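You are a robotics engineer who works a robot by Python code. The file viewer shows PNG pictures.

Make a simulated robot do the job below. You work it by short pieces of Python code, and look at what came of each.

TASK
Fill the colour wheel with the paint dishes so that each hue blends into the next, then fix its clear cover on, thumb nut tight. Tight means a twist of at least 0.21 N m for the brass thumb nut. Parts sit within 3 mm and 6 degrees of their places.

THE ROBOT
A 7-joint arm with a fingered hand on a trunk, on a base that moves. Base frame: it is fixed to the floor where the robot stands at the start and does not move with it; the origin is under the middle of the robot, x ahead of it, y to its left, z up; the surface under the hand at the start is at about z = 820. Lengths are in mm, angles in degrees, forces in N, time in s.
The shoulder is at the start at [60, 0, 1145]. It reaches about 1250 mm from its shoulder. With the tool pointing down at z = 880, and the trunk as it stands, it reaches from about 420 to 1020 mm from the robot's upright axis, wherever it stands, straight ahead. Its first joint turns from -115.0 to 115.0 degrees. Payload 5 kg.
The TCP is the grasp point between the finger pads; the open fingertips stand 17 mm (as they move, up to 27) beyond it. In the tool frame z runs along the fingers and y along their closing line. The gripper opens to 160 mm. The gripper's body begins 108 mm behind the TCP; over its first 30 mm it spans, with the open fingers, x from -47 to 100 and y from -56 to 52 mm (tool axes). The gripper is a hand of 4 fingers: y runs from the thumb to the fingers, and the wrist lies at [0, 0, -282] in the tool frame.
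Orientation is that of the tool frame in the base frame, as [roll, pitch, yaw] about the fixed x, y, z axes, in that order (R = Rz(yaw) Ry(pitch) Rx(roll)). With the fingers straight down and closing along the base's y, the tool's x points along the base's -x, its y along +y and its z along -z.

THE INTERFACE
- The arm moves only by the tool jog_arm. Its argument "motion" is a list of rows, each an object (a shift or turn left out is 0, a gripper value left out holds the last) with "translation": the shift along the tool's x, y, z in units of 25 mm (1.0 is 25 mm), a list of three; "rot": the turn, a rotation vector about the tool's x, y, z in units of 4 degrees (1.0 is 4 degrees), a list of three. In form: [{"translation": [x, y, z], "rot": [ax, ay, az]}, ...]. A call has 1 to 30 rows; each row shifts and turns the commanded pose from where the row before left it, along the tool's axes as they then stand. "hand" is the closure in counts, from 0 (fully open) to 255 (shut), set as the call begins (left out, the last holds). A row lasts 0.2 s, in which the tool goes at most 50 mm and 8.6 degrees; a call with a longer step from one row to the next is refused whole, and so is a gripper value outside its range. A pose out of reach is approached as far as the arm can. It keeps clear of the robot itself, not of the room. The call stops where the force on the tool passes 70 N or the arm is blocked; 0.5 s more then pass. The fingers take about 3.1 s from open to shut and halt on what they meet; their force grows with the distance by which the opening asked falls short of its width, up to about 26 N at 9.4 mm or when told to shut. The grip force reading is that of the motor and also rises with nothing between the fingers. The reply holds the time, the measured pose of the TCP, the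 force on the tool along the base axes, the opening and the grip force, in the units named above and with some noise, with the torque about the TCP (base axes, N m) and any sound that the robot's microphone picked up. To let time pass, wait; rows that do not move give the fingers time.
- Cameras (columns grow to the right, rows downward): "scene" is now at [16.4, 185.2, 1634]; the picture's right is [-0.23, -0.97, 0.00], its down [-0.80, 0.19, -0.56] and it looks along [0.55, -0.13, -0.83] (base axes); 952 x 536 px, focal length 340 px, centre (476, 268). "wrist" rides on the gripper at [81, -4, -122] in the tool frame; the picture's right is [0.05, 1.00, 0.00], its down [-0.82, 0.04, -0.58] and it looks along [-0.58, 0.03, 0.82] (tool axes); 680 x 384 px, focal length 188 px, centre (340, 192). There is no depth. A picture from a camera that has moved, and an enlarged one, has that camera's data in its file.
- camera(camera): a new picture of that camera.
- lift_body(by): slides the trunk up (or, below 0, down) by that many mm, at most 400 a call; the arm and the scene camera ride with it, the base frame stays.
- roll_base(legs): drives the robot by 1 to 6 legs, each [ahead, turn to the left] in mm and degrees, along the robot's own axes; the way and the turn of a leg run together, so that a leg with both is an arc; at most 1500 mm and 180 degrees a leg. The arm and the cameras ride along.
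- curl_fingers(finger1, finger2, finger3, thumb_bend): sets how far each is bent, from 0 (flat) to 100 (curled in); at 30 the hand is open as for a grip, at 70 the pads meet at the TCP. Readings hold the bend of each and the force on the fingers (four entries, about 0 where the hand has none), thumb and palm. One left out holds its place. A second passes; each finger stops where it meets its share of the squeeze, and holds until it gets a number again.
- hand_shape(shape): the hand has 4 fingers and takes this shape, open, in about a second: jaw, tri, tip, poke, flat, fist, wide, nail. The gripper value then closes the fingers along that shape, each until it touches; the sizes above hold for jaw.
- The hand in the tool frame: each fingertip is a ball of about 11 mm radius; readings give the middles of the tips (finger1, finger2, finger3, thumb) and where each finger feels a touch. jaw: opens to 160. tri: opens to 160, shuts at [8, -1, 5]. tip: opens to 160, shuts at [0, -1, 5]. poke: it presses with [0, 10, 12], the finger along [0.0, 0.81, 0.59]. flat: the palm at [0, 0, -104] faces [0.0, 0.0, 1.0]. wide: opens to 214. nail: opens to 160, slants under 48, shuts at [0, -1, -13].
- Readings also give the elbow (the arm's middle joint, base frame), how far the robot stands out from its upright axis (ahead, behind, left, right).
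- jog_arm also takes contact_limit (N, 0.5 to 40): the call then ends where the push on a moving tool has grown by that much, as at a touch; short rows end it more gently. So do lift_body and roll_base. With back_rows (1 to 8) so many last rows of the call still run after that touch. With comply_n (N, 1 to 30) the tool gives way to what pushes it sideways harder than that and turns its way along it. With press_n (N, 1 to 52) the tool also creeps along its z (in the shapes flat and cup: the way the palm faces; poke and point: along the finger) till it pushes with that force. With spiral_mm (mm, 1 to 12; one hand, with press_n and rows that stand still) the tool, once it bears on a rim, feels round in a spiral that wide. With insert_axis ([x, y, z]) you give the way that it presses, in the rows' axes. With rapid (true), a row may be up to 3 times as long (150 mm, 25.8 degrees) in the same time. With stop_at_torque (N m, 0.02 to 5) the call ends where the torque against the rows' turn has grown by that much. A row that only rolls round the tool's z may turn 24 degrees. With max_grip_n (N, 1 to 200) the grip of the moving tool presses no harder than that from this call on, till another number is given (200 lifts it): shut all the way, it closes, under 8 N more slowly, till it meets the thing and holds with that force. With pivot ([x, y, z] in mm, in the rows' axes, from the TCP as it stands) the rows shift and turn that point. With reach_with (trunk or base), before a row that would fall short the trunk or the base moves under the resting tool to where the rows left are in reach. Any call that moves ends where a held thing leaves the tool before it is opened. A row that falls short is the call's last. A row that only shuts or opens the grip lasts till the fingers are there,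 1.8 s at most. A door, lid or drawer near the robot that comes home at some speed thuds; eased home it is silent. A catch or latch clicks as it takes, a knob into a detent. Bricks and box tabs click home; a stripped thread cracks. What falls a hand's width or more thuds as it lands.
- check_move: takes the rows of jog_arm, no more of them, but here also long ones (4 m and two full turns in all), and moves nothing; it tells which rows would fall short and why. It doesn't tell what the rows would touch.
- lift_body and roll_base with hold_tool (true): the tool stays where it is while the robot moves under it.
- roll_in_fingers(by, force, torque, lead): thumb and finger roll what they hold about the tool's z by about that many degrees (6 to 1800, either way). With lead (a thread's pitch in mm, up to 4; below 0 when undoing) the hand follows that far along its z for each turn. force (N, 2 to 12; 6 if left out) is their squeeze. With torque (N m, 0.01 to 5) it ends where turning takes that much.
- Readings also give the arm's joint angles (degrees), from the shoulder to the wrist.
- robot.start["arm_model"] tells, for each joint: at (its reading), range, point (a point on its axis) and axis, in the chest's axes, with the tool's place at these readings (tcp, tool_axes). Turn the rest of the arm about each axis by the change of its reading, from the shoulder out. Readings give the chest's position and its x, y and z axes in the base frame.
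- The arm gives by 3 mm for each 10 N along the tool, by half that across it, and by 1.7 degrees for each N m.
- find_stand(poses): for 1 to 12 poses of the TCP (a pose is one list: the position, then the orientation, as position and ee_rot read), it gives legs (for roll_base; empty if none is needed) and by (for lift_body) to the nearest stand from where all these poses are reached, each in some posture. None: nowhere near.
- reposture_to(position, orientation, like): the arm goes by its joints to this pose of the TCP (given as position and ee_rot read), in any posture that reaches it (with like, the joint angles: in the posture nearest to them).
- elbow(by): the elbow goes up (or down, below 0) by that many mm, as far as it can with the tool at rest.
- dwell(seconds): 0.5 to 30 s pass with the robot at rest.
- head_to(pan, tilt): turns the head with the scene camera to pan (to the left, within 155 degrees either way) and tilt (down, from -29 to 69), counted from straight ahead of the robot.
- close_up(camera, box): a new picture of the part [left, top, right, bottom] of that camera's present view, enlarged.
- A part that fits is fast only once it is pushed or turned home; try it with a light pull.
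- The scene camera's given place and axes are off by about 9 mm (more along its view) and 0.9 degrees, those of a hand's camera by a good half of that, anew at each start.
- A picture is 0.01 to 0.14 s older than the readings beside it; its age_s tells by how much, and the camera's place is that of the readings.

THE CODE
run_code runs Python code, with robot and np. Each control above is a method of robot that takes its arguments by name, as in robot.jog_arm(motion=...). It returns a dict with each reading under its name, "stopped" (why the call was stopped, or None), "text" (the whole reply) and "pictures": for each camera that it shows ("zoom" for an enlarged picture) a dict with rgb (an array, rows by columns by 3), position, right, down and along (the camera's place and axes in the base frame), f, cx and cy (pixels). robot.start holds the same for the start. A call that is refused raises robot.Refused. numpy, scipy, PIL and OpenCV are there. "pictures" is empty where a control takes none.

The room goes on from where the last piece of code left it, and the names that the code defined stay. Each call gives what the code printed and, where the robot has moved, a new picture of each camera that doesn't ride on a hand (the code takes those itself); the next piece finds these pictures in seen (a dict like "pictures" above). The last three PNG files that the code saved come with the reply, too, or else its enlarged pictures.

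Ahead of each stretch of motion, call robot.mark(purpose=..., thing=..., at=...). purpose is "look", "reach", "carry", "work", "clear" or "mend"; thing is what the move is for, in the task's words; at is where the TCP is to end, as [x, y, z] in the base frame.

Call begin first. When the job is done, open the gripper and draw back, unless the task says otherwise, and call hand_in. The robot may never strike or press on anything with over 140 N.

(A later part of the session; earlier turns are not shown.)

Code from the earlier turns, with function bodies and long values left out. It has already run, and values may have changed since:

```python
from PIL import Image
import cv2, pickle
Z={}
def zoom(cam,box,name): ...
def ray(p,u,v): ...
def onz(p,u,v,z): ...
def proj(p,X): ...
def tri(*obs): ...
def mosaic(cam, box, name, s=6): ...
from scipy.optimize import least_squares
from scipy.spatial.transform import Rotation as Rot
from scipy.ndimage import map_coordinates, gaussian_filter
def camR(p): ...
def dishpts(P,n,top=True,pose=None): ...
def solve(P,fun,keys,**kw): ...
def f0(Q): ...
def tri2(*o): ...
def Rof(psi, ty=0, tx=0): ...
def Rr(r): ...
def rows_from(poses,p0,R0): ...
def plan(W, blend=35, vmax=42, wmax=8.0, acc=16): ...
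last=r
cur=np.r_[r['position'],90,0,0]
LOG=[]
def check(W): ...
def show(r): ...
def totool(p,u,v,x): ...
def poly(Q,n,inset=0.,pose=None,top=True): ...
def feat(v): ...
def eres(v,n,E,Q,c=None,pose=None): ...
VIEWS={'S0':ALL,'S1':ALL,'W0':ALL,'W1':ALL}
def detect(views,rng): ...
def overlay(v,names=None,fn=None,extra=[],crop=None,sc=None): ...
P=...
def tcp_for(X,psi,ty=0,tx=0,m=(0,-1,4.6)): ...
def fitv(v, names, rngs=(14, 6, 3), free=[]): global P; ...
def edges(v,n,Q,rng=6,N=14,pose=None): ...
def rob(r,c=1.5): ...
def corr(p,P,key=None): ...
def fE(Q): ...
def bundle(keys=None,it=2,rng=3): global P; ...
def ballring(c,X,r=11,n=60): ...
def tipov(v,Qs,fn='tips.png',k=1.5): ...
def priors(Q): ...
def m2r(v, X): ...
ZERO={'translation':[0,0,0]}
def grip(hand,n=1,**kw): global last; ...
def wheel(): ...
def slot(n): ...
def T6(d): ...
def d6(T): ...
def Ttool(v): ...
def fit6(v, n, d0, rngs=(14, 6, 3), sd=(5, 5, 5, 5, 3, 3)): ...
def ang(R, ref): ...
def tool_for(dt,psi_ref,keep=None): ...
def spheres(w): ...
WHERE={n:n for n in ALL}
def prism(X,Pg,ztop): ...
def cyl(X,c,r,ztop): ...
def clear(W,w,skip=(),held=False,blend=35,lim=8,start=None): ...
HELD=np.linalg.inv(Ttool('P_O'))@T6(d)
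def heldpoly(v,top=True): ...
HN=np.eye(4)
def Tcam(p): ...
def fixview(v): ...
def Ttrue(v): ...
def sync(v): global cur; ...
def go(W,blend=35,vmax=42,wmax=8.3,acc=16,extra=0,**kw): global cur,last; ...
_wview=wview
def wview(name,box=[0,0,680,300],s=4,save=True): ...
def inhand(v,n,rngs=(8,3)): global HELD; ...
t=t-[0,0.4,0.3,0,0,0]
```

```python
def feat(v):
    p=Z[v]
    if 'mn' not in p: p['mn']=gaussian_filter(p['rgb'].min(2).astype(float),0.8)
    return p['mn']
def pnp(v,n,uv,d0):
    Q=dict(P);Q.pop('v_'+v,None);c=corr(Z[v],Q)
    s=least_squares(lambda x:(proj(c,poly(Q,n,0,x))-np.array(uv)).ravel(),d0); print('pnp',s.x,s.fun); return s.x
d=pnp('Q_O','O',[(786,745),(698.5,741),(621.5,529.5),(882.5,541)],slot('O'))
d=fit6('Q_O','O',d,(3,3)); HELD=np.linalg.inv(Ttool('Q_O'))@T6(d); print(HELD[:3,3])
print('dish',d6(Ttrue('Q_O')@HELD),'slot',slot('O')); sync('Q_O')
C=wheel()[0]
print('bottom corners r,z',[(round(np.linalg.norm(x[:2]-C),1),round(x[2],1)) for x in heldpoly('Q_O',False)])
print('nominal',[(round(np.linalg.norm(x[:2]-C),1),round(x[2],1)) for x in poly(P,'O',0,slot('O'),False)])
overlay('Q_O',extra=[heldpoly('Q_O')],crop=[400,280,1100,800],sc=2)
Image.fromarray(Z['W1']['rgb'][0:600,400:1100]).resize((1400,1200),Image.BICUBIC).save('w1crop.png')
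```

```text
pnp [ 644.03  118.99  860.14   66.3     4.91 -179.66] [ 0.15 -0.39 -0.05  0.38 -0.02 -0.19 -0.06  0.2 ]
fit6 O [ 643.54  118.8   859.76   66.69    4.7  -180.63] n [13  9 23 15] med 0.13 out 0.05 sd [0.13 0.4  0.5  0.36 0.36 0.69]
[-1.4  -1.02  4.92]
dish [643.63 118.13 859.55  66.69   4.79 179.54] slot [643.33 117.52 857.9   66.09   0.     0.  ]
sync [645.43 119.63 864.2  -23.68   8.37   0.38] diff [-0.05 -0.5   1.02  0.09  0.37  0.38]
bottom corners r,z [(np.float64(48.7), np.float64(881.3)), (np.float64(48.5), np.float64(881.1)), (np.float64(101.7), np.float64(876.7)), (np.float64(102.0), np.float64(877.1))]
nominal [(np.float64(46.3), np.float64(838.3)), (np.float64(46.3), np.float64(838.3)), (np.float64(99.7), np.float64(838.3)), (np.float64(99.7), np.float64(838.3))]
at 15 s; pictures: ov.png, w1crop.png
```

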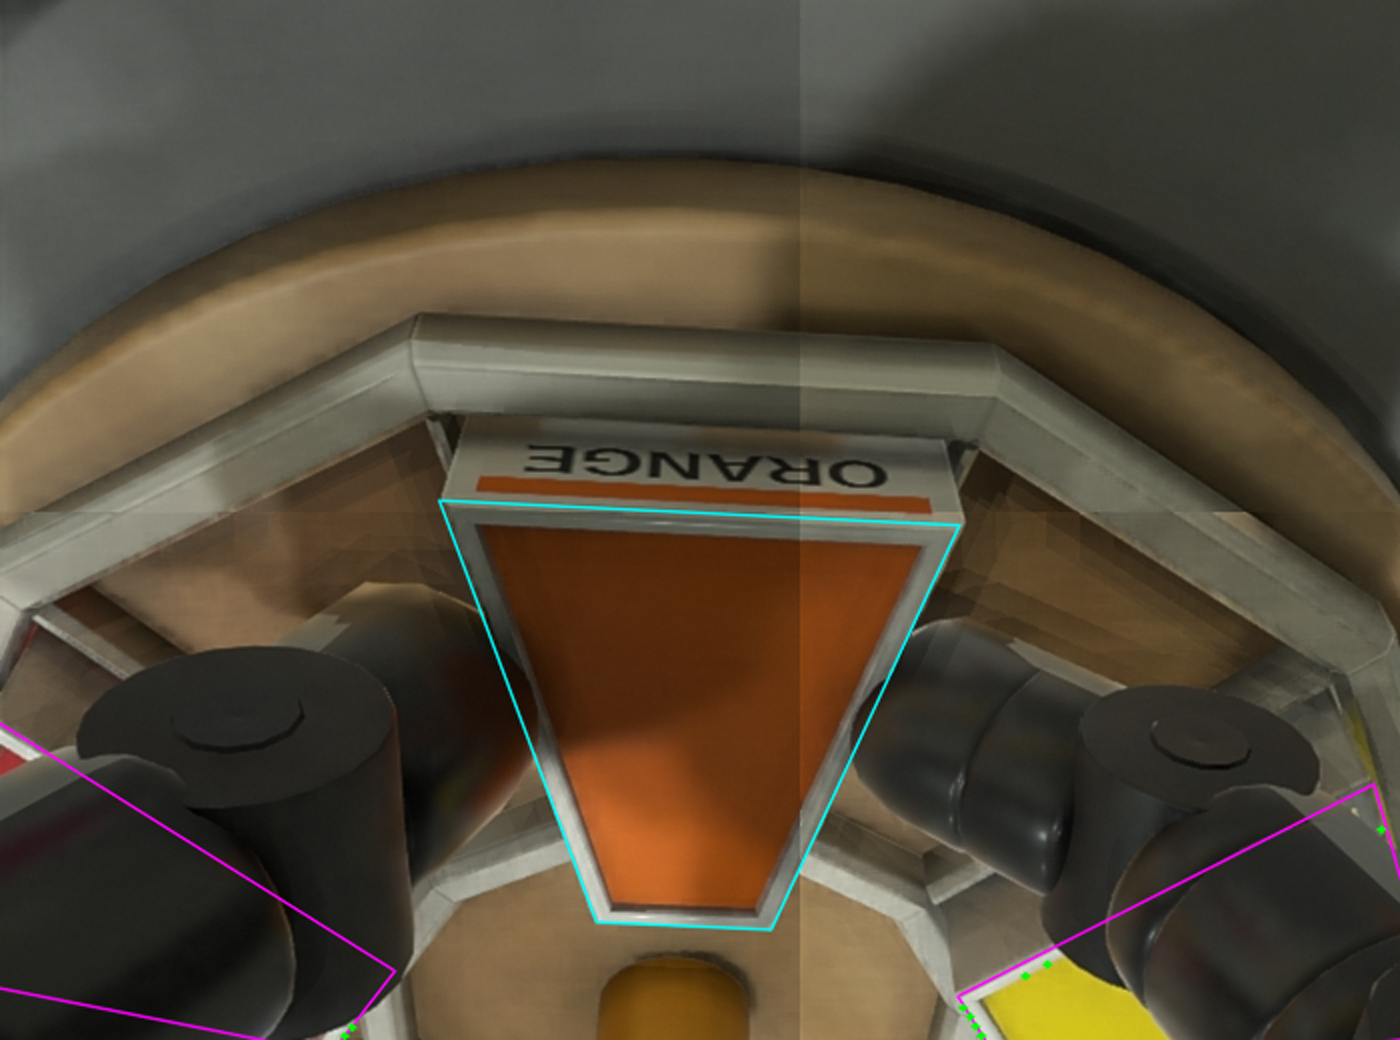

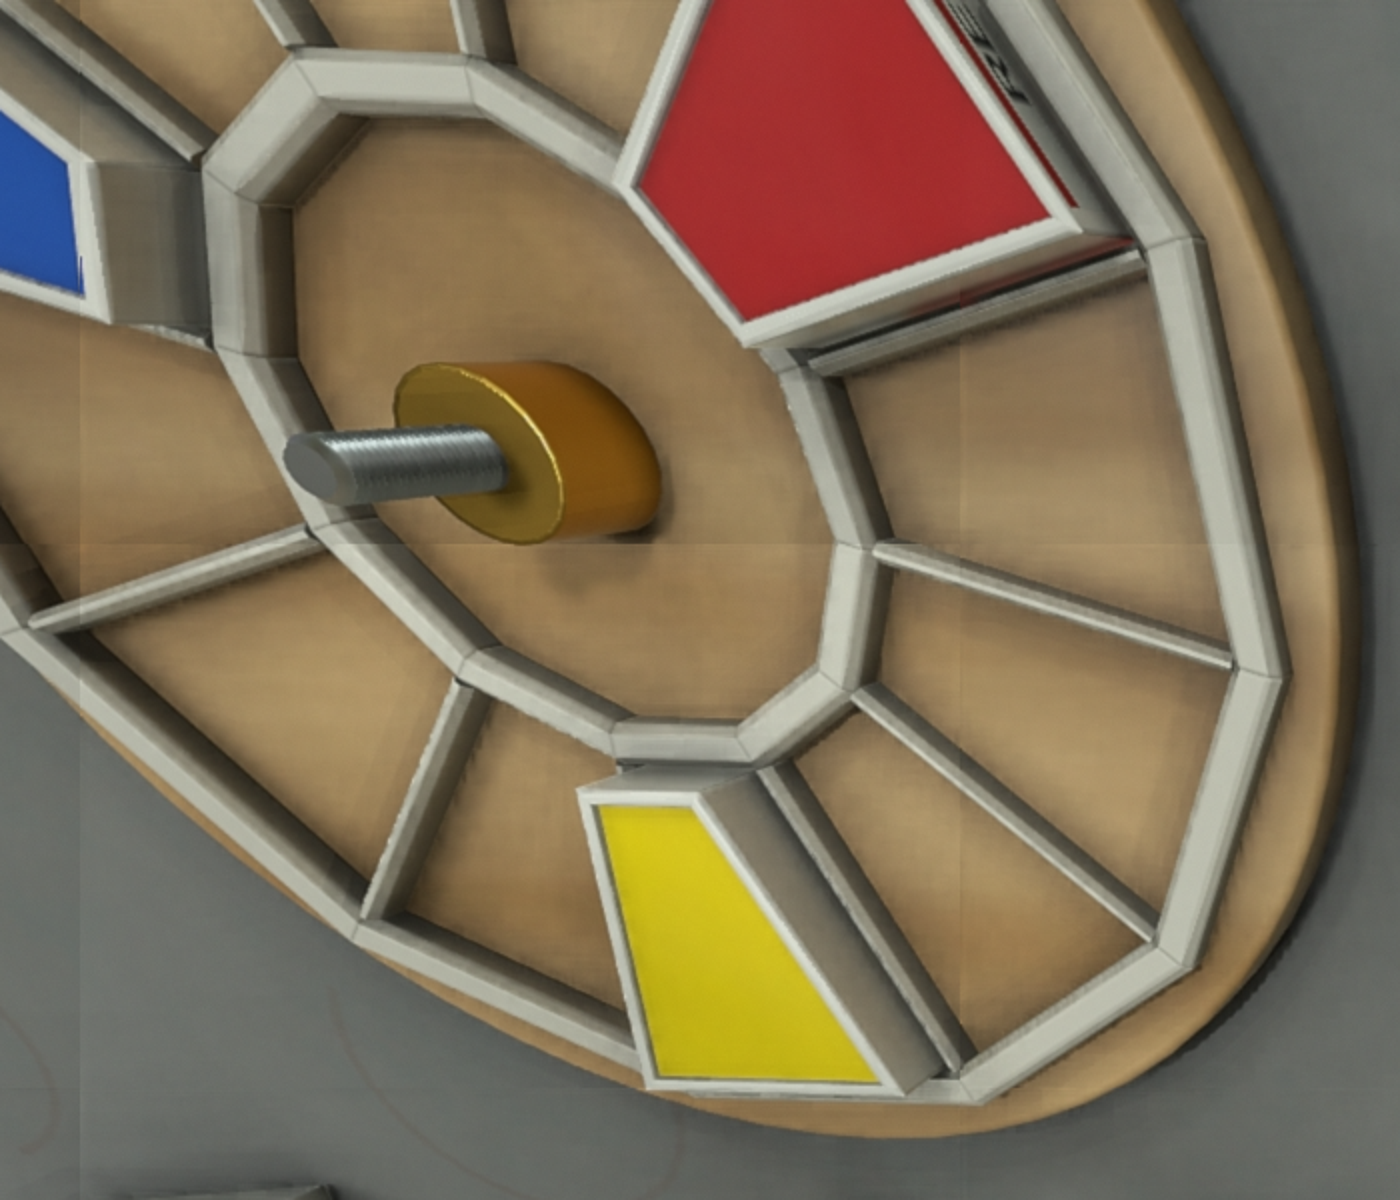

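```python
d=pnp('Q_O','O',[(698.5,741),(786,745),(882.5,541),(621.5,529.5)],slot('O'))
d=fit6('Q_O','O',d,(3,3)); HELD=np.linalg.inv(Ttool('Q_O'))@T6(d); print(HELD[:3,3])
def report(v,n):
    d=d6(Ttrue(v)@HELD); s=slot(n); Ts=np.linalg.inv(T6(s))
    B=poly(P,n,0,d,False)@Ts[:3,:3].T+Ts[:3,3]-poly(P,n,0,np.zeros(6),False)
    print('dish in slot frame',d6(Ts@T6(d)),'bottom corner offsets (out,left,up)',B.round(1).tolist())
report('Q_O','O')
t=tool_for(slot('O'),-24); print(t,t-cur)
```

```text
pnp [644.03 118.99 860.14  66.3    4.91   0.34] [-0.05  0.38  0.15 -0.39 -0.06  0.2  -0.02 -0.19]
fit6 O [643.54 118.8  859.76  66.69   4.7   -0.63] n [13 15 23  9] med 0.13 out 0.05 sd [0.13 0.4  0.5  0.36 0.36 0.69]
[-1.4  -1.02  4.92]
dish in slot frame [ 0.68 -0.03  1.65  0.59  4.79 -0.46] bottom corner offsets (out,left,up) [[-1.0, -0.5, 3.8], [-0.8, -0.5, 4.0], [-0.8, 0.1, -0.2], [-1.3, 0.1, -0.6]]
[645.02 118.62 862.7  -24.24   3.58   0.87] [-0.41 -1.01 -1.5  -0.56 -4.78  0.49]
at 15 s; pictures: none, as the robot has not moved
```

```python
def uvec(a): return np.array([np.cos(np.radians(a)),np.sin(np.radians(a)),0,0,0,0])
robot.mark(purpose='mend',thing='orange paint dish',at=t[:3].tolist())
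u=uvec(66.1); t2=t+0.8*u-[0,0,0.4,0,0,0]; t2[5]=0.4
go([cur+1.3*u+[0,0,0.3,-0.3,-1,0],t2],blend=3,acc=6,contact_limit=5,extra=2)
wview('Q2_O',[240,110,440,230],s=5,save=False)
d=fit6('Q2_O','O',d6(Ttool('Q2_O')@HELD),(12,5,3)); HELD=np.linalg.inv(Ttool('Q2_O'))@T6(d); print(HELD[:3,3])
P['v_Q2_O']=P['v_Q_O'].copy(); VIEWS['Q2_O']=['Y','R']; report('Q2_O','O')
overlay('Q2_O',extra=[heldpoly('Q2_O')]); VIEWS.pop('Q2_O'); P.pop('v_Q2_O')
```

```text
rows 6 err [-0.75  0.34 -0.5 ] [ 0.23 -0.43  0.05]
t 16.2 stop None pos [644.6, 119.7, 861.8] rot [-179.9, 3.2, 65.8] F [-0.8, -1.8, 0.5] T [0.01, 0.0, 0.0] w 31.3 grip 8.5
  tips [0.8, 25.0, 7.1] [0.0, -28.9, 4.4] ff [0.1, 7.0, 0.0, 0.1, 6.9, 0.1] q [-23.2, 37.7, -13.1, 112.4, 10.1, 33.0, 28.3] chest 1144.5
  > mean force: [-0.28, -1.62, 0.79]
  > touch: [-, [1.6, 17.9, 5.5], -, [2.9, -19.9, 3.7]]
  > joints allow a turn about the tool's z of: [190.0, -260.0]
Q2_O (600, 1000, 3) 4 pose sd [0. 0. 0.] 0.0
took 4.4
fit6 O [644.07 119.47 859.17  67.18  -0.71  -2.1 ] n [13 13 23  8] med 0.14 out 0.02 sd [0.08 0.26 0.38 0.22 0.26 0.49]
[-0.86 -1.13  3.61]
dish in slot frame [ 1.5  -0.23  1.04  1.07 -0.63 -1.93] bottom corner offsets (out,left,up) [[1.5, -1.4, 0.4], [1.9, -1.4, 1.1], [2.1, -0.4, 2.1], [1.3, -0.4, 0.5]]
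at 16 s; pictures: scene, ov.png
```

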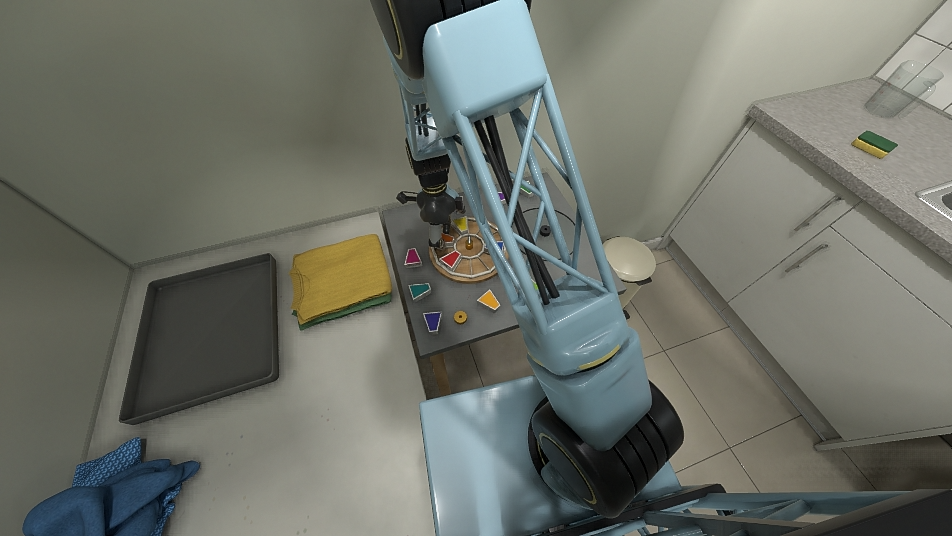

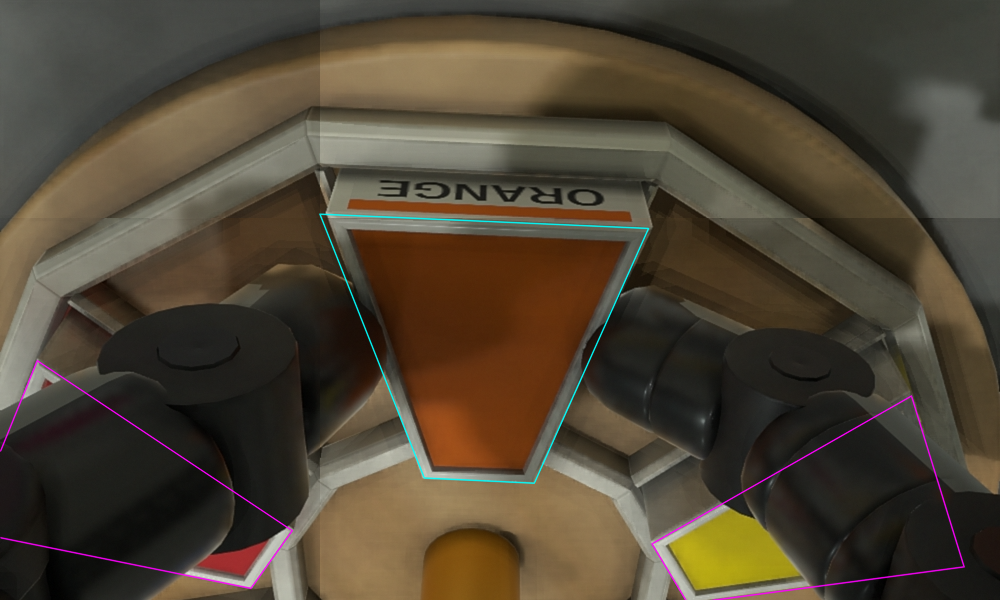

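```python
P['rec']=np.array([0.8])
def polys(Q,n,pose=None):
    Xo=poly(Q,n,0,pose);Xi=poly(Q,n,Q['rim'][0],pose); up=np.cross(Xo[1]-Xo[0],Xo[2]-Xo[1]);up/=np.linalg.norm(up)
    return Xo,Xi,Xi-up*Q['rec'][0],up
def edges(v,n,Q,rng=6,N=14,pose=None):
    c=corr(Z[v],Q,v); im=feat(v); out=[]; p=Z[v]
    if 'ch' not in p: p['ch']=gaussian_filter((p['rgb'].max(2).astype(float)-p['rgb'].min(2)),0.8)
    ch=p['ch']; Xo,Xi,Xr,up=polys(Q,n,pose); cen=Xo.mean(0)
    if ((Xo-c['position'])@c['along']).min()<20: return out
    for k in range(4):
        A,B=Xo[k],Xo[(k+1)%4]; near=np.cross(B-A,up)@(c['position']-A)>0
        for typ in ([1] if near else [2,0] if rng<=3 else [2]):
            X=(Xo,Xi,Xr)[typ]
            a,b=proj(c,X[[k,(k+1)%4]]); t=(b-a)/np.linalg.norm(b-a); m=np.array([t[1],-t[0]])
            if m@(proj(c,cen)[0]-a)<0: m=-m   # inward
            for s in np.linspace(.1,.9,N if k else N//2+1):
                q=a+(b-a)*s; o=np.arange(-rng-3,rng+3.01,.25); pts=q+o[:,None]*m
                if pts.min()<3 or pts[:,0].max()>im.shape[1]-4 or pts[:,1].max()>im.shape[0]-4: continue
                smp=lambda I:np.mean([map_coordinates(I,(pts+t*e)[:,::-1].T,order=1) for e in(-1,0,1)],0)
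                mn=smp(im); cc=smp(ch); pr=mn if typ==0 else cc
                g=np.gradient(pr,.25); gi=g.copy(); gi[:12]=0; gi[-12:]=0; i=gi.argmax()
                if gi[i]<7 or i<=12 or i>=len(o)-13: continue
                if typ==0 and (mn[i:i+12].max()<85 or cc[i+8]>60): continue
                if typ and (mn[i-12:i].max()<45 or cc[i+12]<45 or cc[i+12]<0.9*mn[i+12] or cc[i-12]>0.5*cc[i+12]): continue
                w=np.clip(g[i-6:i+7]-g[i]*.5,0,None); oo=(w@o[i-6:i+7])/w.sum()
                out.append((k,typ,*(q+oo*m)))
    return out
def eres(v,n,E,Q,c=None,pose=None):
    if not len(E): return np.zeros(0)
    c=c or corr(Z[v],Q,v); E=np.array(E,float); k=E[:,0].astype(int); i=E[:,1].astype(int)
    U=proj(c,np.concatenate(polys(Q,n,pose)[:3])).reshape(3,4,2)
    a=U[i,k];b=U[i,(k+1)%4];t=b-a;t/=np.linalg.norm(t,axis=1)[:,None];d=E[:,2:]-a
    return d[:,0]*t[:,1]-d[:,1]*t[:,0]
bundle(it=2)
for v in ['G_O','P_O','Q2_O']:
    d=fit6(v,'O',d6(Ttool(v)@HELD),(14,6,3)); print((np.linalg.inv(Ttool(v))@T6(d))[:3,3])
def endgrip(n,B=False,tx=0,ty=0,skew=0,depth=3.0,side=0,key=None):
    d=P['d_'+(key or n)]; X=poly(P,key or n).mean(0)-[0,0,depth]+side*uvec(d[2]+90)[:3]
    return tcp_for(X,d[2]+skew+(180 if B else 0),ty,tx,m=(0.2,-1.2,5.2))
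g=endgrip('YO'); print(g)
WHERE['O']='O*'; P['d_O*']=slot('O')[[0,1,3]]
W=[cur+[0,0,45,0,0,0],np.r_[g[:2],900,g[3:]],g+[0,0,28,0,0,0]]
clear(W+[g],66,skip=['O','YO']);
```

```text
3322 0.1889926347527101 0.0015051173991571343
cam_scene [ 2.58 -3.63 26.39 -0.39  0.34 -0.83] [1.39 1.02 2.41 0.03 0.08 0.1 ]
cam_wrist [ 2.07  0.72 -1.7  -0.39  0.1   0.02] [0.32 0.87 1.03 0.06 0.09 0.1 ]
zt [822.12] [1.45]
zf [838.27] [1.44]
shape [51.72  9.87 23.74 19.41] [0.1  0.03 0.05 0.22]
d_RV [614.37 215.84 177.16] [0.33 0.33 0.13]
d_BG [502.39 208.93  97.76] [0.4  0.41 0.15]
d_BV [403.09 191.45  -6.81] [0.53 0.57 0.17]
d_YO [427.77  38.07  30.54] [0.6  0.64 0.16]
d_O [ 780.29  154.95 -169.33] [0.47 0.49 0.16]
d_RO [786.89  52.02   4.02] [0.58 0.57 0.15]
d_G [ 806.6  -182.91   16.35] [1.   0.95 0.2 ]
d_V [786.9  -95.7   87.17] [0.82 0.78 0.21]
d_R [572.8  110.15 126.15] [0.39 0.4  0.15]
d_Y [685.08  60.31   6.05] [0.47 0.46 0.14]
d_B [ 585.8   -12.25 -113.91] [0.57 0.56 0.16]
d_YG [437.11 -73.54 -64.28] [0.76 0.79 0.17]
rim [2.47] [0.02]
v_W0 [ 0.55 -0.01 -0.43 -0.03 -0.02  0.04] [0.49 0.49 0.38 0.05 0.05 0.05]
v_W1 [-1.06  0.61  0.78 -0.03 -0.11 -0.06] [0.35 0.35 0.32 0.05 0.05 0.05]
v_S1 [-0.01 -0.05  0.32  0.01  0.01 -0.01] [0.23 0.33 0.32 0.02 0.02 0.01]
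v_W2 [ 0.31 -0.25 -0.92  0.    0.05  0.06] [0.5  0.48 0.32 0.05 0.07 0.05]
f_wrist [0.16] [0.09]
f_scene [-0.07] [0.2]
v_P_O [ 0.08  0.13  0.56 -0.05 -0.04 -0.03] [0.42 0.42 0.32 0.06 0.07 0.05]
v_Q_O [ 0.06 -0.44  0.04  0.06 -0.04  0.01] [0.42 0.42 0.33 0.06 0.07 0.05]
rec [0.92] [0.03]
fit6 O [ 779.78  155.15  841.4  -169.55    0.04   -0.01] n [26 39 24 36] med 0.13 out 0.01 sd [0.11 0.04 0.12 0.09 0.09 0.28]
[-2.84 -0.64  5.63]
fit6 O [642.15 114.31 867.75  66.14  -0.1    0.06] n [26 40 24 19] med 0.18 out 0.02 sd [0.08 0.24 0.29 0.19 0.19 0.41]
[-2.76 -0.54  6.15]
fit6 O [644.16 118.67 857.96  65.99   0.07   0.08] n [23 32 24 12] med 0.13 out 0.02 sd [0.06 0.16 0.23 0.13 0.16 0.38]
[-1.49 -0.72  4.85]
[428.9   38.51 843.73  30.54   0.     0.  ]
clear {('f2', 'wheel'): (7.8, 0.0), ('spare', 'wheel'): (2.1, 1.0)}
at 16 s; pictures: none, as the robot has not moved
```

```python
def cnt(w): return int(round((160.2-w)/0.6275))
robot.mark(purpose='clear',thing='orange paint dish',at=(cur[:3]+[0,0,45]).tolist())
grip(cnt(44))
robot.mark(purpose='reach',thing='yellow-orange paint dish',at=g[:3].tolist())
go(W,hand=cnt(66))
wview('H_YO',[130,0,560,270],s=4,save=False)
fitv('H_YO',['YO','YG','R','B','Y','BV','BG'],(12,5,3)); sync('H_YO'); overlay('H_YO')
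```

```text
t 17.8 stop None pos [644.7, 120.0, 861.7] rot [179.9, 3.1, 65.7] F [0.2, 0.4, 0.0] T [0.03, -0.02, 0.02] w 43.5 grip 0.0
  tips [-0.1, 32.9, 6.7] [-0.2, -35.1, 3.4] ff [0.0, 0.0, 0.1, 0.1, 0.0, 0.0] q [-23.2, 37.7, -13.1, 112.4, 10.1, 33.0, 28.3] chest 1144.5
  > mean force: [-0.09, -0.5, 0.57]
  > joints allow a turn about the tool's z of: [190.0, -260.0]
rows 11 err [-0.4   2.99 -3.23] [ 0.29 -0.29 -0.14]
t 20.4 stop None pos [428.5, 41.5, 868.5] rot [179.6, -0.1, 120.4] F [-0.1, -0.1, -0.1] T [-0.02, 0.0, 0.01] w 64.7 grip 0.1
  tips [0.1, 44.0, 6.9] [0.7, -44.5, 3.2] ff [0.0, 0.1, 0.2, 0.0, 0.0, 0.1] q [-3.9, 21.9, 2.4, 145.4, -2.8, 12.3, -21.5] chest 1144.5
  > joints allow a turn about the tool's z of: [270.0, -220.0]
H_YO (1080, 1720, 3) 9 pose sd [0. 0. 0.] 0.0
took 8.8
H_YO edges {'YO': 85, 'YG': 64, 'R': 12, 'B': 14, 'BG': 11} med 0.28 out 0.0 v [ 0.46 -0.39  1.24  0.06  0.04  0.04] [0.13 0.1  0.1  0.03 0.05 0.02]
sync [429.64  41.26 870.35  30.46  -0.16  -0.37] diff [ 0.74  2.75 -1.38 -0.08 -0.16 -0.37]
at 20 s; pictures: scene, ov.png
```

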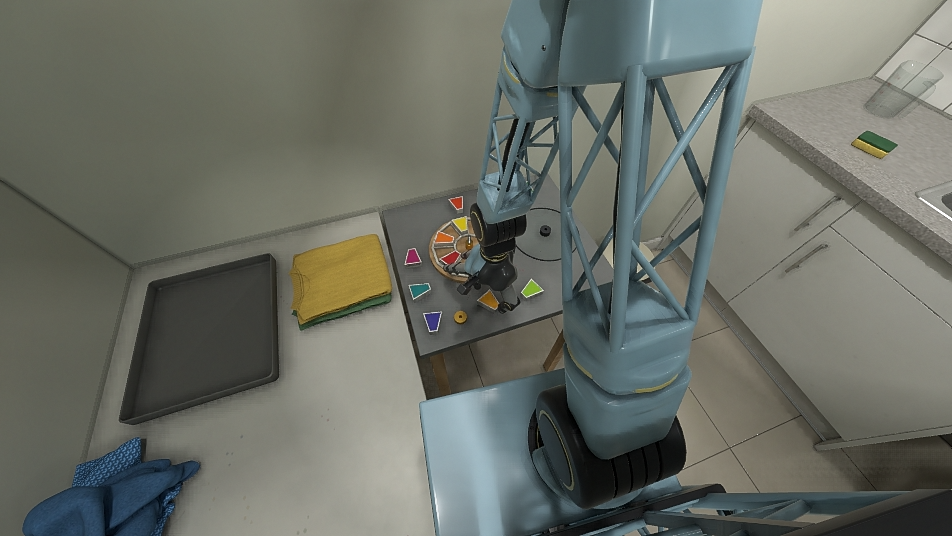

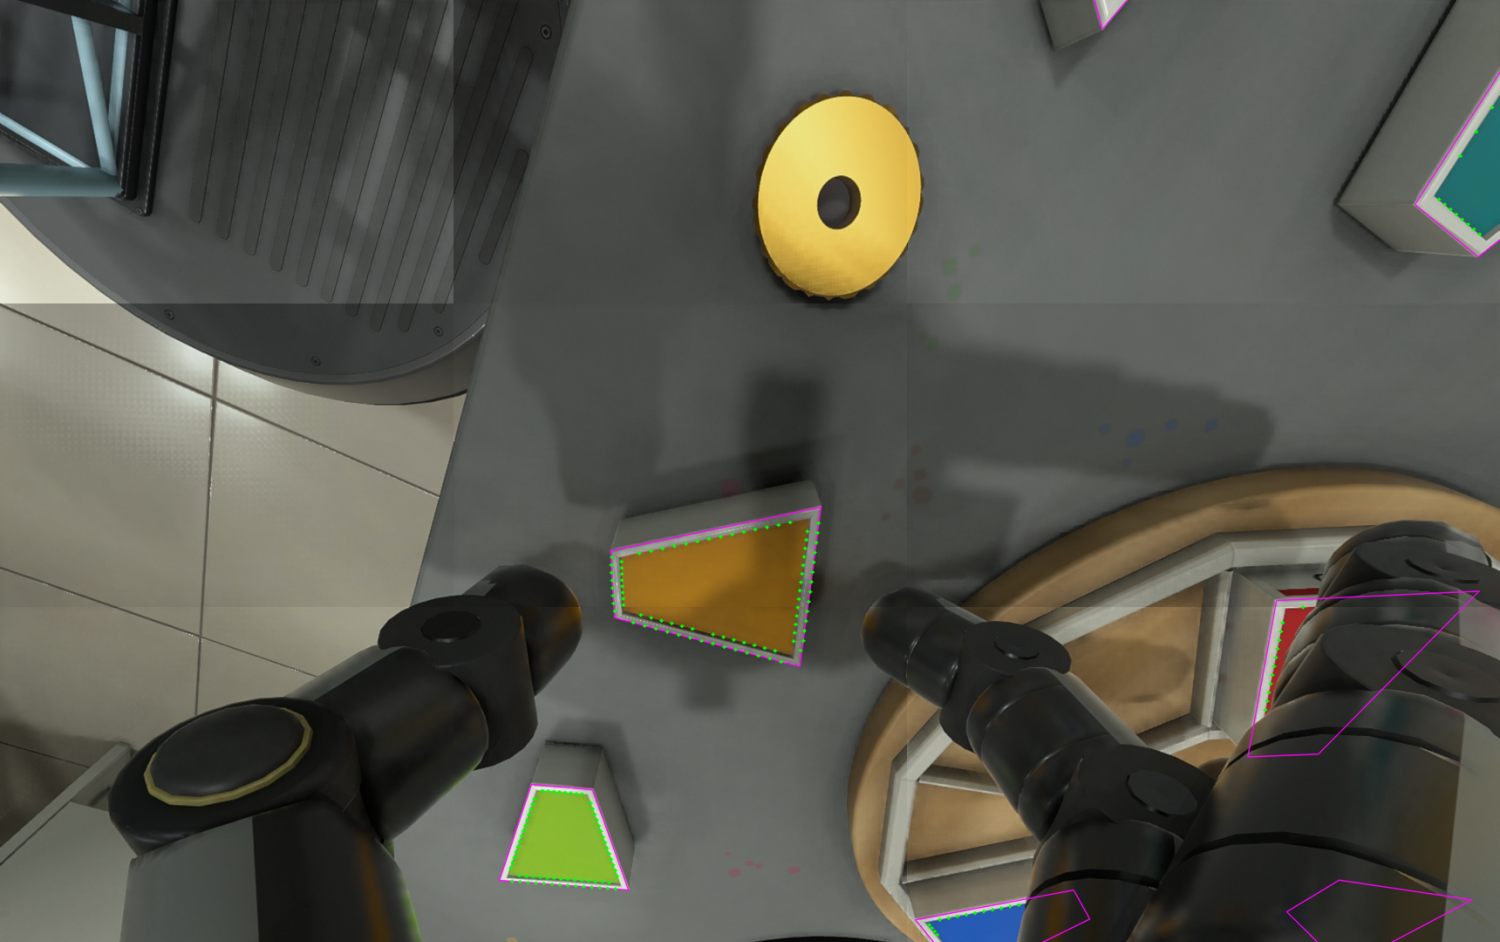

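```python
def totool(v,u,w,x):
    Q=dict(P);Q.pop('v_'+v,None); p=Z[v]; o,d=ray(corr(p,Q),u,w); o=p['R'].T@(o-p['tcp']); d=p['R'].T@d
    return o+d*(x-o[0])/d[0]
k=1720/1500
for nm,u,v_,xs in [('thumb dip',450,627,(12,14,16)),('dip out',378,640,(12,14)),('dip in',522,625,(12,14)),('thumb pip',228,755,(14,17,20)),('pip out',110,800,(12,15)),('mid link back',345,673,(0,5)),('f dip',1018,643,(12,14)),('f dip out',1070,660,(12,)),('f pip',1162,795,(13,15))]:
    print(nm,[totool('H_YO',u*k,v_*k,x) for x in xs])
HELD_save=HELD.copy()
for tx in (0,-2.7):
    g=endgrip('YO',tx=tx); HELD=np.linalg.inv(np.r_[np.c_[Rof(*g[3:]),g[:3]],[[0,0,0,1]]])@T6(np.r_[poly(P,'YO').mean(0),P['d_YO'][2],0,0])
    t=tool_for(slot('YO'),36); print(t)
    for w in (50,58): clear([t],w,skip=['YO'],start=t+[0,0,60,0,0,0])
c=corr(Z['H_YO'],P,'H_YO'); print('nut',onz(c,839*k,202*k,P['zt'][0]+12))
print(tri2(('H_YO',839*k,202*k),('S0',513,910)))
```

```text
thumb dip [array([ 12.  , -53.1 , -16.33]), array([ 14.  , -51.65, -19.42]), array([ 16.  , -50.19, -22.51])]
dip out [array([ 12.  , -64.42, -21.78]), array([ 14.  , -62.64, -24.71])]
dip in [array([ 12.  , -39.81, -14.53]), array([ 14.  , -38.73, -17.67])]
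thumb pip [array([ 14.  , -70.51, -55.23]), array([ 17.  , -67.49, -58.28]), array([ 20.  , -64.47, -61.34])]
pip out [array([ 12.  , -82.36, -62.5 ]), array([ 15.  , -78.92, -65.15])]
mid link back [array([  0.  , -76.37, -16.48]), array([  5.  , -71.84, -23.06])]
f dip [array([ 12.  ,  58.96, -13.48]), array([ 14.  ,  57.21, -16.65])]
f dip out [array([ 12.  ,  67.31, -18.88])]
f pip [array([ 13.  ,  65.2 , -55.64]), array([ 15.  ,  63.24, -57.64])]
[673.01  95.11 859.88  36.1    0.     0.  ]
clear {('f2', 'wheel'): (-0.0, 1.0), ('th', 'wheel'): (1.3, 1.0), ('th', 'stud'): (4.3, 1.0), ('th', 'O'): (5.2, 1.0), ('th', 'Y'): (4.8, 1.0)}
clear {('th', 'stud'): (0.7, 1.0), ('f2', 'wheel'): (1.4, 1.0), ('th', 'wheel'): (1.3, 1.0), ('th', 'O'): (7.7, 1.0), ('th', 'Y'): (7.3, 1.0)}
[672.82  94.97 859.93  36.1    0.    -2.7 ]
clear {('f2', 'wheel'): (1.7, 1.0), ('th', 'wheel'): (-0.4, 1.0), ('th', 'stud'): (1.5, 1.0), ('th', 'O'): (5.2, 1.0), ('th', 'Y'): (4.8, 1.0)}
clear {('th', 'stud'): (-1.4, 1.0), ('f2', 'wheel'): (3.1, 1.0), ('th', 'wheel'): (-0.6, 1.0), ('th', 'O'): (7.7, 1.0), ('th', 'Y'): (7.3, 1.0)}
nut [404.6  122.12 834.12]
(array([404.43, 121.87, 834.97]), [0.2, 0.2])
at 20 s; pictures: none, as the robot has not moved
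```

```python
def pick(n,g,key=None,names=None,force=8,thing=None):
    global HELD
    key=key or n
    d=np.linalg.norm(g[:3]-cur[:3])
    go([np.r_[g[:2],g[2]+0.55*(cur[2]-g[2]),g[3:]],g],blend=8,acc=7,contact_limit=6)
    if last['stopped']: return False
    grip(255,max_grip_n=force)
    v='G_'+key; wview(v,[220,100,460,240],s=4,save=False)
    d=fit6(v,n,np.r_[poly(P,key).mean(0),P['d_'+key][2],0,0],(16,6,3),sd=(5,5,1,5,1,1)); HELD=np.linalg.inv(Ttool(v))@T6(d); print('in tool',HELD[:3,3],'moved',d[:4]-np.r_[poly(P,key).mean(0),P['d_'+key][2]])
    Q=dict(P); im=Z[v]['rgb'].copy(); cv2.polylines(im,[(proj(corr(Z[v],P),poly(P,n,0,d))*16).astype(np.int32)],True,(0,255,255),1,cv2.LINE_AA,4); Image.fromarray(im).save('grip.png')
    return True
g=endgrip('YO',tx=-1); pick('YO',g)
t=tool_for(slot('YO'),36); print(t)
W=[cur+[0,0,80,0,0,0],t+[0,0,64,0,0,0],t+[0,0,9,0,0,0]]
clear(W+[t],50,skip=['YO'],held=True);
```

```text
rows 4 err [-1.72 -2.16 -0.65] [-0.27  0.07 -0.14]
t 21.9 stop None pos [427.1, 36.3, 843.1] rot [179.2, 0.2, 120.4] F [0.4, -1.0, 0.1] T [-0.03, 0.05, 0.01] w 64.7 grip 0.0
  tips [0.1, 44.0, 6.9] [0.7, -44.5, 3.2] ff [0.1, 0.1, 0.0, 0.1, 0.0, 0.0] q [-4.3, 26.0, 1.4, 145.9, -3.5, 7.4, -21.4] chest 1144.5
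  > joints allow a turn about the tool's z of: [270.0, -220.0]
t 23.4 stop None pos [427.4, 36.5, 843.0] rot [179.2, 0.2, 120.4] F [-0.7, 1.0, 0.5] T [0.03, -0.09, 0.05] w 45.3 grip 7.9
  tips [-0.2, 33.5, 7.6] [-0.4, -36.9, 4.3] ff [0.1, 7.7, 1.3, 0.0, 7.8, 0.1] q [-4.3, 26.0, 1.4, 145.9, -3.5, 7.3, -21.4] chest 1144.5
  > mean force: [-0.26, 0.04, 0.25]
  > touch: [-, [-0.6, 25.3, 6.8], [-33.9, 112.4, 0.9], [0.4, -26.9, 4.8]]
  > joints allow a turn about the tool's z of: [270.0, -220.0]
G_YO (560, 960, 3) 4 pose sd [0. 0. 0.] 0.0
took 4.6
fit6 YO [426.4   38.09 841.37  30.26   0.06  -0.74] n [18 24 47 24] med 0.22 out 0.01 sd [0.06 0.07 0.13 0.15 0.32 0.2 ]
in tool [ 1.84 -0.74  1.6 ] moved [-1.37  0.02 -0.16 -0.28]
[673.61  93.5  859.28  36.29  -0.5   -0.91]
clear {('dish', 'O'): (4.1, 1.0), ('dish', 'Y'): (4.0, 0.95), ('th', 'Y'): (3.6, 1.0), ('f2', 'wheel'): (-0.1, 1.0), ('th', 'wheel'): (0.1, 1.0), ('dish', 'wheel'): (-4.8, 1.0), ('th', 'stud'): (3.2, 1.0), ('th', 'O'): (6.9, 1.0)}
at 23 s; pictures: scene, grip.png
```

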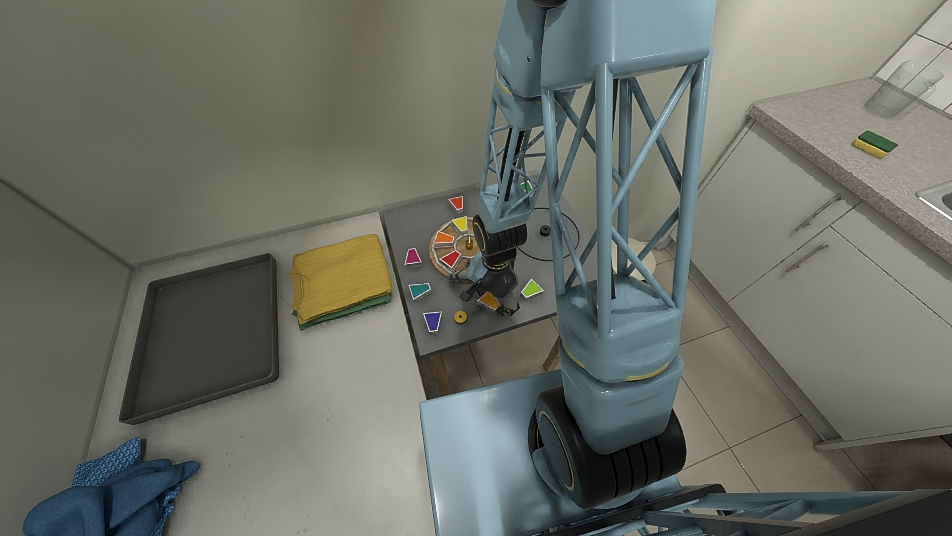

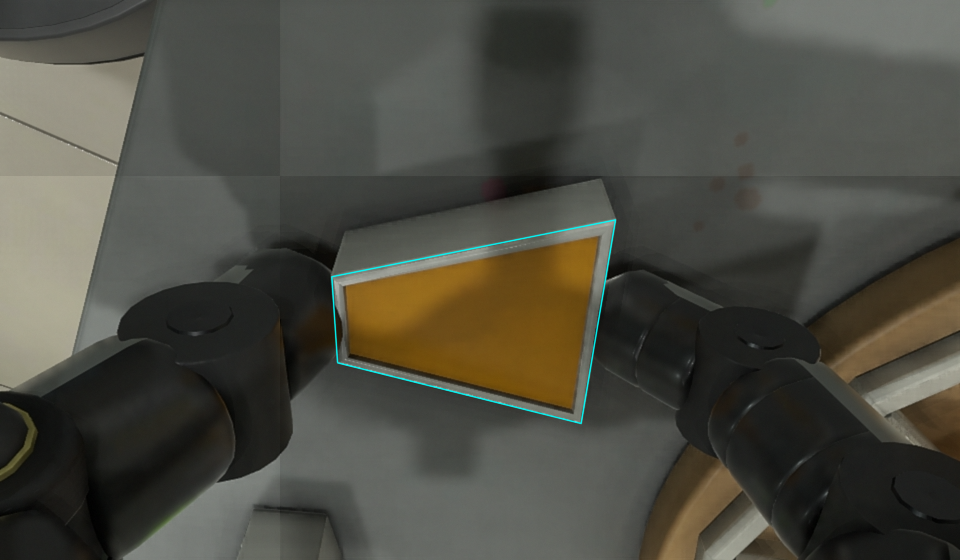

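```python
print(last['fingertips'],last['bend'])
NAME={'RV':'red-violet','BG':'blue-green','BV':'blue-violet','YO':'yellow-orange','O':'orange','RO':'red-orange','G':'green','V':'violet','YG':'yellow-green'}
def placed(): return [k for n,k in WHERE.items() if k.endswith('*')]
def hoverlook(n,v,free=[]):
    global HELD
    wview(v,[110,0,570,290],s=4,save=False)
    old=HELD.copy()
    d=fit6(v,n,d6(Ttool(v)@HELD),(12,5,3),sd=(3,3,3,3,3,3)); HELD=np.linalg.inv(Ttool(v))@T6(d); print('in tool',HELD[:3,3],'change',d6(np.linalg.inv(old)@HELD))
    names=[k for m,k in WHERE.items() if m!=n]
    fitv(v,names,(12,5,3),free=free); sync(v); report(v,n)
    overlay(v,extra=[heldpoly(v)])
robot.mark(purpose='carry',thing='yellow-orange paint dish',at=t[:3].tolist())
cur=np.r_[Ttool('G_YO')[:3,3],ang(Ttool('G_YO')[:3,:3],cur[3:])]
t[4]=0
go(W)
hoverlook('YO','P_YO',free=['O*'])
```

```text
[[29.2, 114.9, -6.4], [-0.2, 33.5, 7.6], [-30.5, 114.8, -6.8], [-0.4, -36.9, 4.3]] [11.0, 59.0, 10.0, 58.0]
rows 12 err [-1.01  0.7   1.72] [ 0.05 -0.08  0.21]
t 26.3 stop None pos [672.6, 94.2, 870.0] rot [179.0, -0.5, 126.5] F [0.0, 0.4, -0.8] T [-0.01, 0.02, 0.0] w 45.2 grip 8.1
  tips [-0.2, 33.5, 7.6] [-0.4, -36.9, 4.3] ff [0.0, 8.0, 0.1, 0.0, 8.1, 0.0] q [-4.8, 37.0, 4.4, 110.8, -3.2, 31.6, -25.6] chest 1144.2
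  > touch: [-, [-0.3, 25.3, 7.6], -, [0.6, -27.1, 5.3]]
  > joints allow a turn about the tool's z of: [250.0, -200.0]
P_YO (1160, 1840, 3) 12 pose sd [0. 0. 0.] 0.0
took 11.8
fit6 YO [671.24  95.17 868.13  36.53  -0.17   0.1 ] n [18 48 31 24] med 0.09 out 0.01 sd [0.06 0.07 0.13 0.16 0.32 0.17]
in tool [ 1.9  -0.75  1.59] change [-0.01  0.06  0.01  0.18 -0.04  0.08]
P_YO edges {'O*': 85, 'RO': 78, 'V': 16, 'R': 74, 'Y': 70, 'B': 41} med 0.3 out 0.03 v [ 1.4  -0.66 -1.19 -0.09  0.04  0.08] [0.09 0.06 0.07 0.03 0.02 0.02]
   O* [643.76 117.98  66.16] [0.05 0.03 0.1 ]
sync [674.36  93.28 868.59  36.63  -0.47  -0.94] diff [ 0.75 -0.22  0.31  0.33  0.03 -0.04]
dish in slot frame [ 0.46 -0.57  9.32  0.52 -0.08  0.05] bottom corner offsets (out,left,up) [[0.4, -0.8, 9.3], [0.6, -0.8, 9.3], [0.7, -0.3, 9.3], [0.3, -0.3, 9.4]]
at 26 s; pictures: scene, ov.png
```

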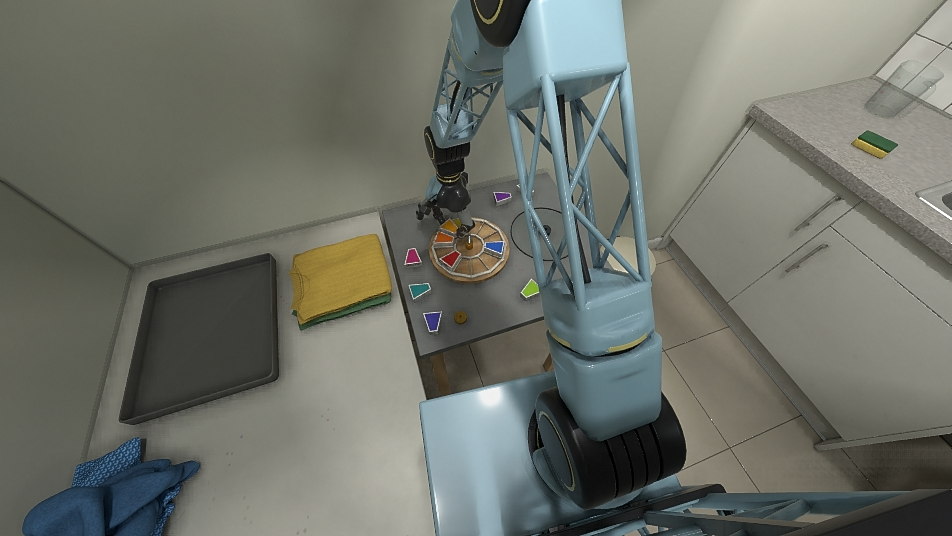

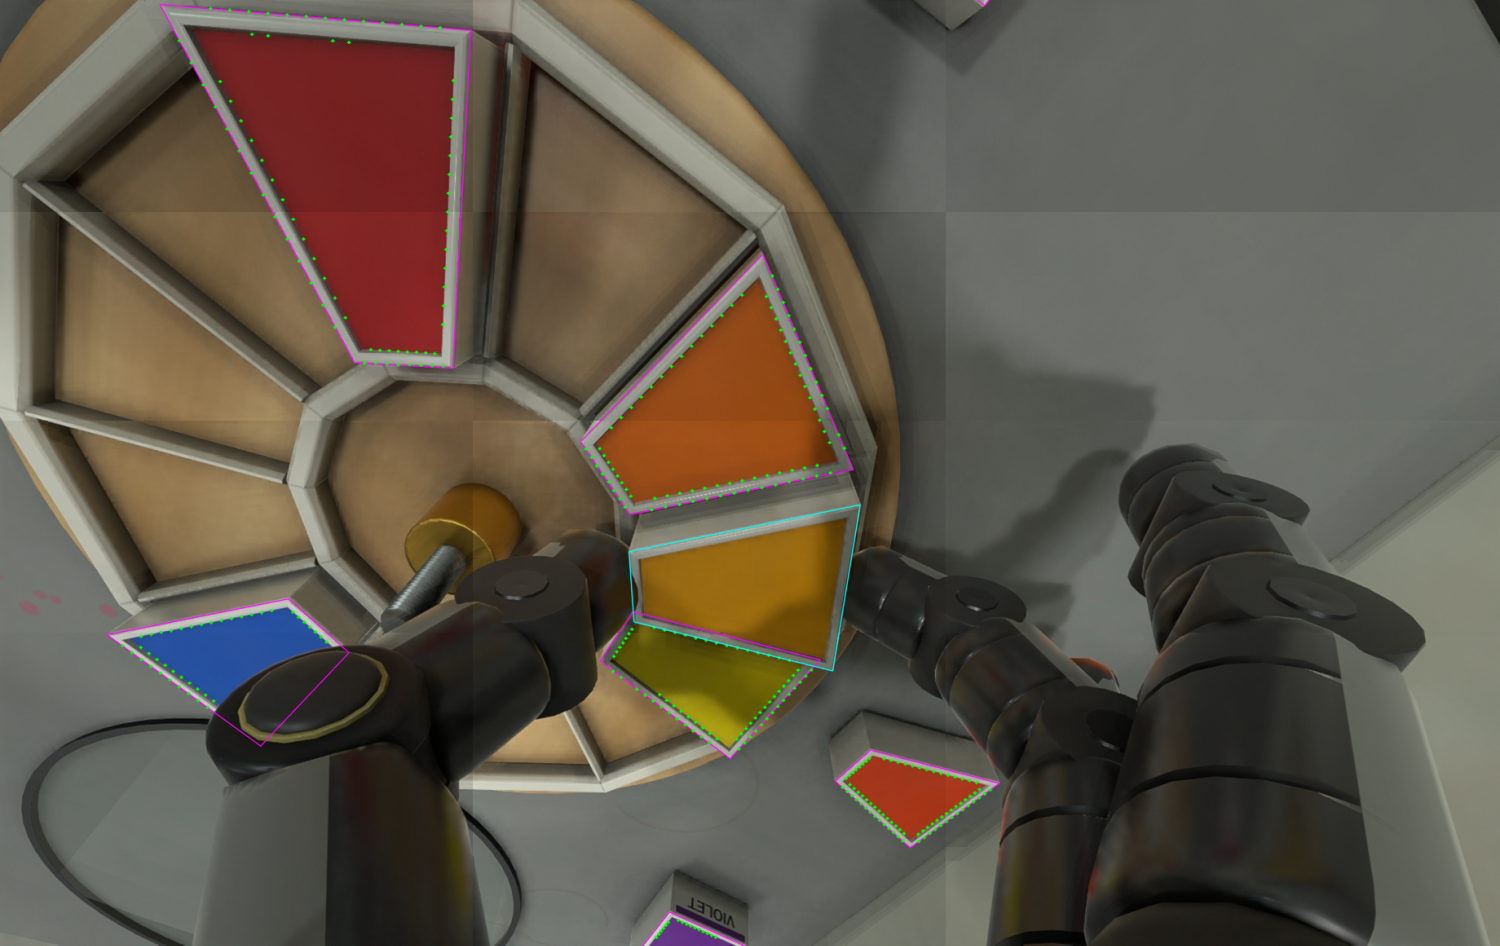

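```python
for r_ in LOG: print(r_['width'],r_['fingertips'][0],r_['fingertips'][2],r_['bend'])
def setdown(n,down=0.3):
    global HELD
    t=tool_for(slot(n),cur[3]); t[2]-=down; t+=0.15*uvec(slot(n)[3]); print('move',t-cur)
    go([np.r_[t[:2],t[2]+0.72*(cur[2]-t[2]),t[3:]],t],blend=2,acc=2.2,contact_limit=4,extra=2)
    v='Q_'+n; wview(v,[180,60,480,260],s=4,save=False)
    d=fit6(v,n,d6(Ttool(v)@HELD),(12,5,3),sd=(3,3,3,3,3,3)); old=HELD; HELD=np.linalg.inv(Ttool(v))@T6(d); print('change in hand',d6(np.linalg.inv(old)@HELD))
    fitv(v,[k for m,k in WHERE.items() if m!=n],(10,3)); report(v,n); overlay(v,extra=[heldpoly(v)])
setdown('YO')
```

```text
70.4 [29.8, 123.5, -13.2] [-30.7, 122.7, -13.2] [2.0, 55.0, 2.0, 50.0]
52.6 [29.4, 122.1, -12.8] [-30.4, 122.0, -11.9] [3.0, 57.0, 3.0, 57.0]
52.6 [29.4, 122.1, -12.8] [-30.4, 122.0, -11.9] [3.0, 57.0, 3.0, 57.0]
32.9 [30.1, 110.7, -3.6] [-29.9, 106.0, -0.5] [13.0, 62.0, 15.0, 62.0]
32.0 [30.7, 98.2, 4.0] [-29.9, 107.6, -1.0] [24.0, 62.0, 15.0, 62.0]
31.7 [30.7, 98.2, 4.0] [-29.9, 107.6, -1.0] [24.0, 63.0, 15.0, 62.0]
31.3 [30.7, 98.2, 4.0] [-29.9, 107.6, -1.0] [24.0, 63.0, 15.0, 62.0]
43.5 [30.2, 121.6, -10.6] [-29.6, 122.9, -12.6] [4.0, 59.0, 4.0, 59.0]
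64.7 [29.6, 124.8, -15.5] [-30.1, 123.9, -14.8] [1.0, 54.0, 2.0, 54.0]
64.7 [29.6, 124.8, -15.5] [-30.1, 123.9, -14.8] [1.0, 54.0, 2.0, 54.0]
45.3 [29.2, 114.9, -6.4] [-30.5, 114.8, -6.8] [11.0, 59.0, 10.0, 58.0]
45.2 [30.2, 95.4, 5.4] [-29.8, 95.1, 4.7] [26.0, 59.0, 27.0, 58.0]
move [-0.59  0.26 -9.62 -0.52  0.05  0.08]
rows 7 err [-0.56 -0.24  1.83] [ 0.34 -0.17 -0.21]
t 28.2 stop stopped in row 7: the force on the tool changed by as much as was asked; the commanded pose now lies on the row's line, as far along as the tool got pos [673.2, 93.3, 860.8] rot [178.8, -0.6, 125.9] F [0.4, -0.4, 0.8] T [-0.03, -0.06, -0.02] w 45.2 grip 7.7
  tips [-0.2, 33.5, 7.6] [-0.4, -36.9, 4.3] ff [0.0, 9.0, 0.1, 0.2, 8.0, 0.0] q [-5.0, 37.8, 4.2, 111.0, -3.1, 30.5, -25.1] chest 1144.2
  > mean force: [1.67, -0.51, 2.07]
  > touch: [-, [-1.1, 27.3, 9.6], -, [0.5, -27.2, 4.6]]
  > joints allow a turn about the tool's z of: [250.0, -200.0]
  > stopped in row 7: the force on the tool changed by as much as was asked; the commanded pose now lies on the row's line, as far along as the tool got
Q_YO (800, 1200, 3) 6 pose sd [0. 0. 0.] 0.0
took 6.1
fit6 YO [671.9   94.42 859.13  35.85  -0.01  -0.27] n [18 48 37 24] med 0.14 out 0.01 sd [0.06 0.07 0.13 0.16 0.32 0.18]
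change in hand [ 0.08 -0.1  -0.26 -0.1   0.33 -0.35]
Q_YO edges {'O*': 72, 'RO': 62, 'R': 36, 'Y': 72, 'B': 7} med 0.21 out 0.01 v [-0.19  0.74 -0.52 -0.1  -0.05  0.12] [0.06 0.12 0.11 0.06 0.02 0.02]
dish in slot frame [ 0.3   0.37  1.08 -0.13  0.   -0.39] bottom corner offsets (out,left,up) [[0.3, 0.3, 1.0], [0.3, 0.3, 1.1], [0.2, 0.2, 1.2], [0.3, 0.2, 0.9]]
at 28 s; pictures: scene, ov.png
```

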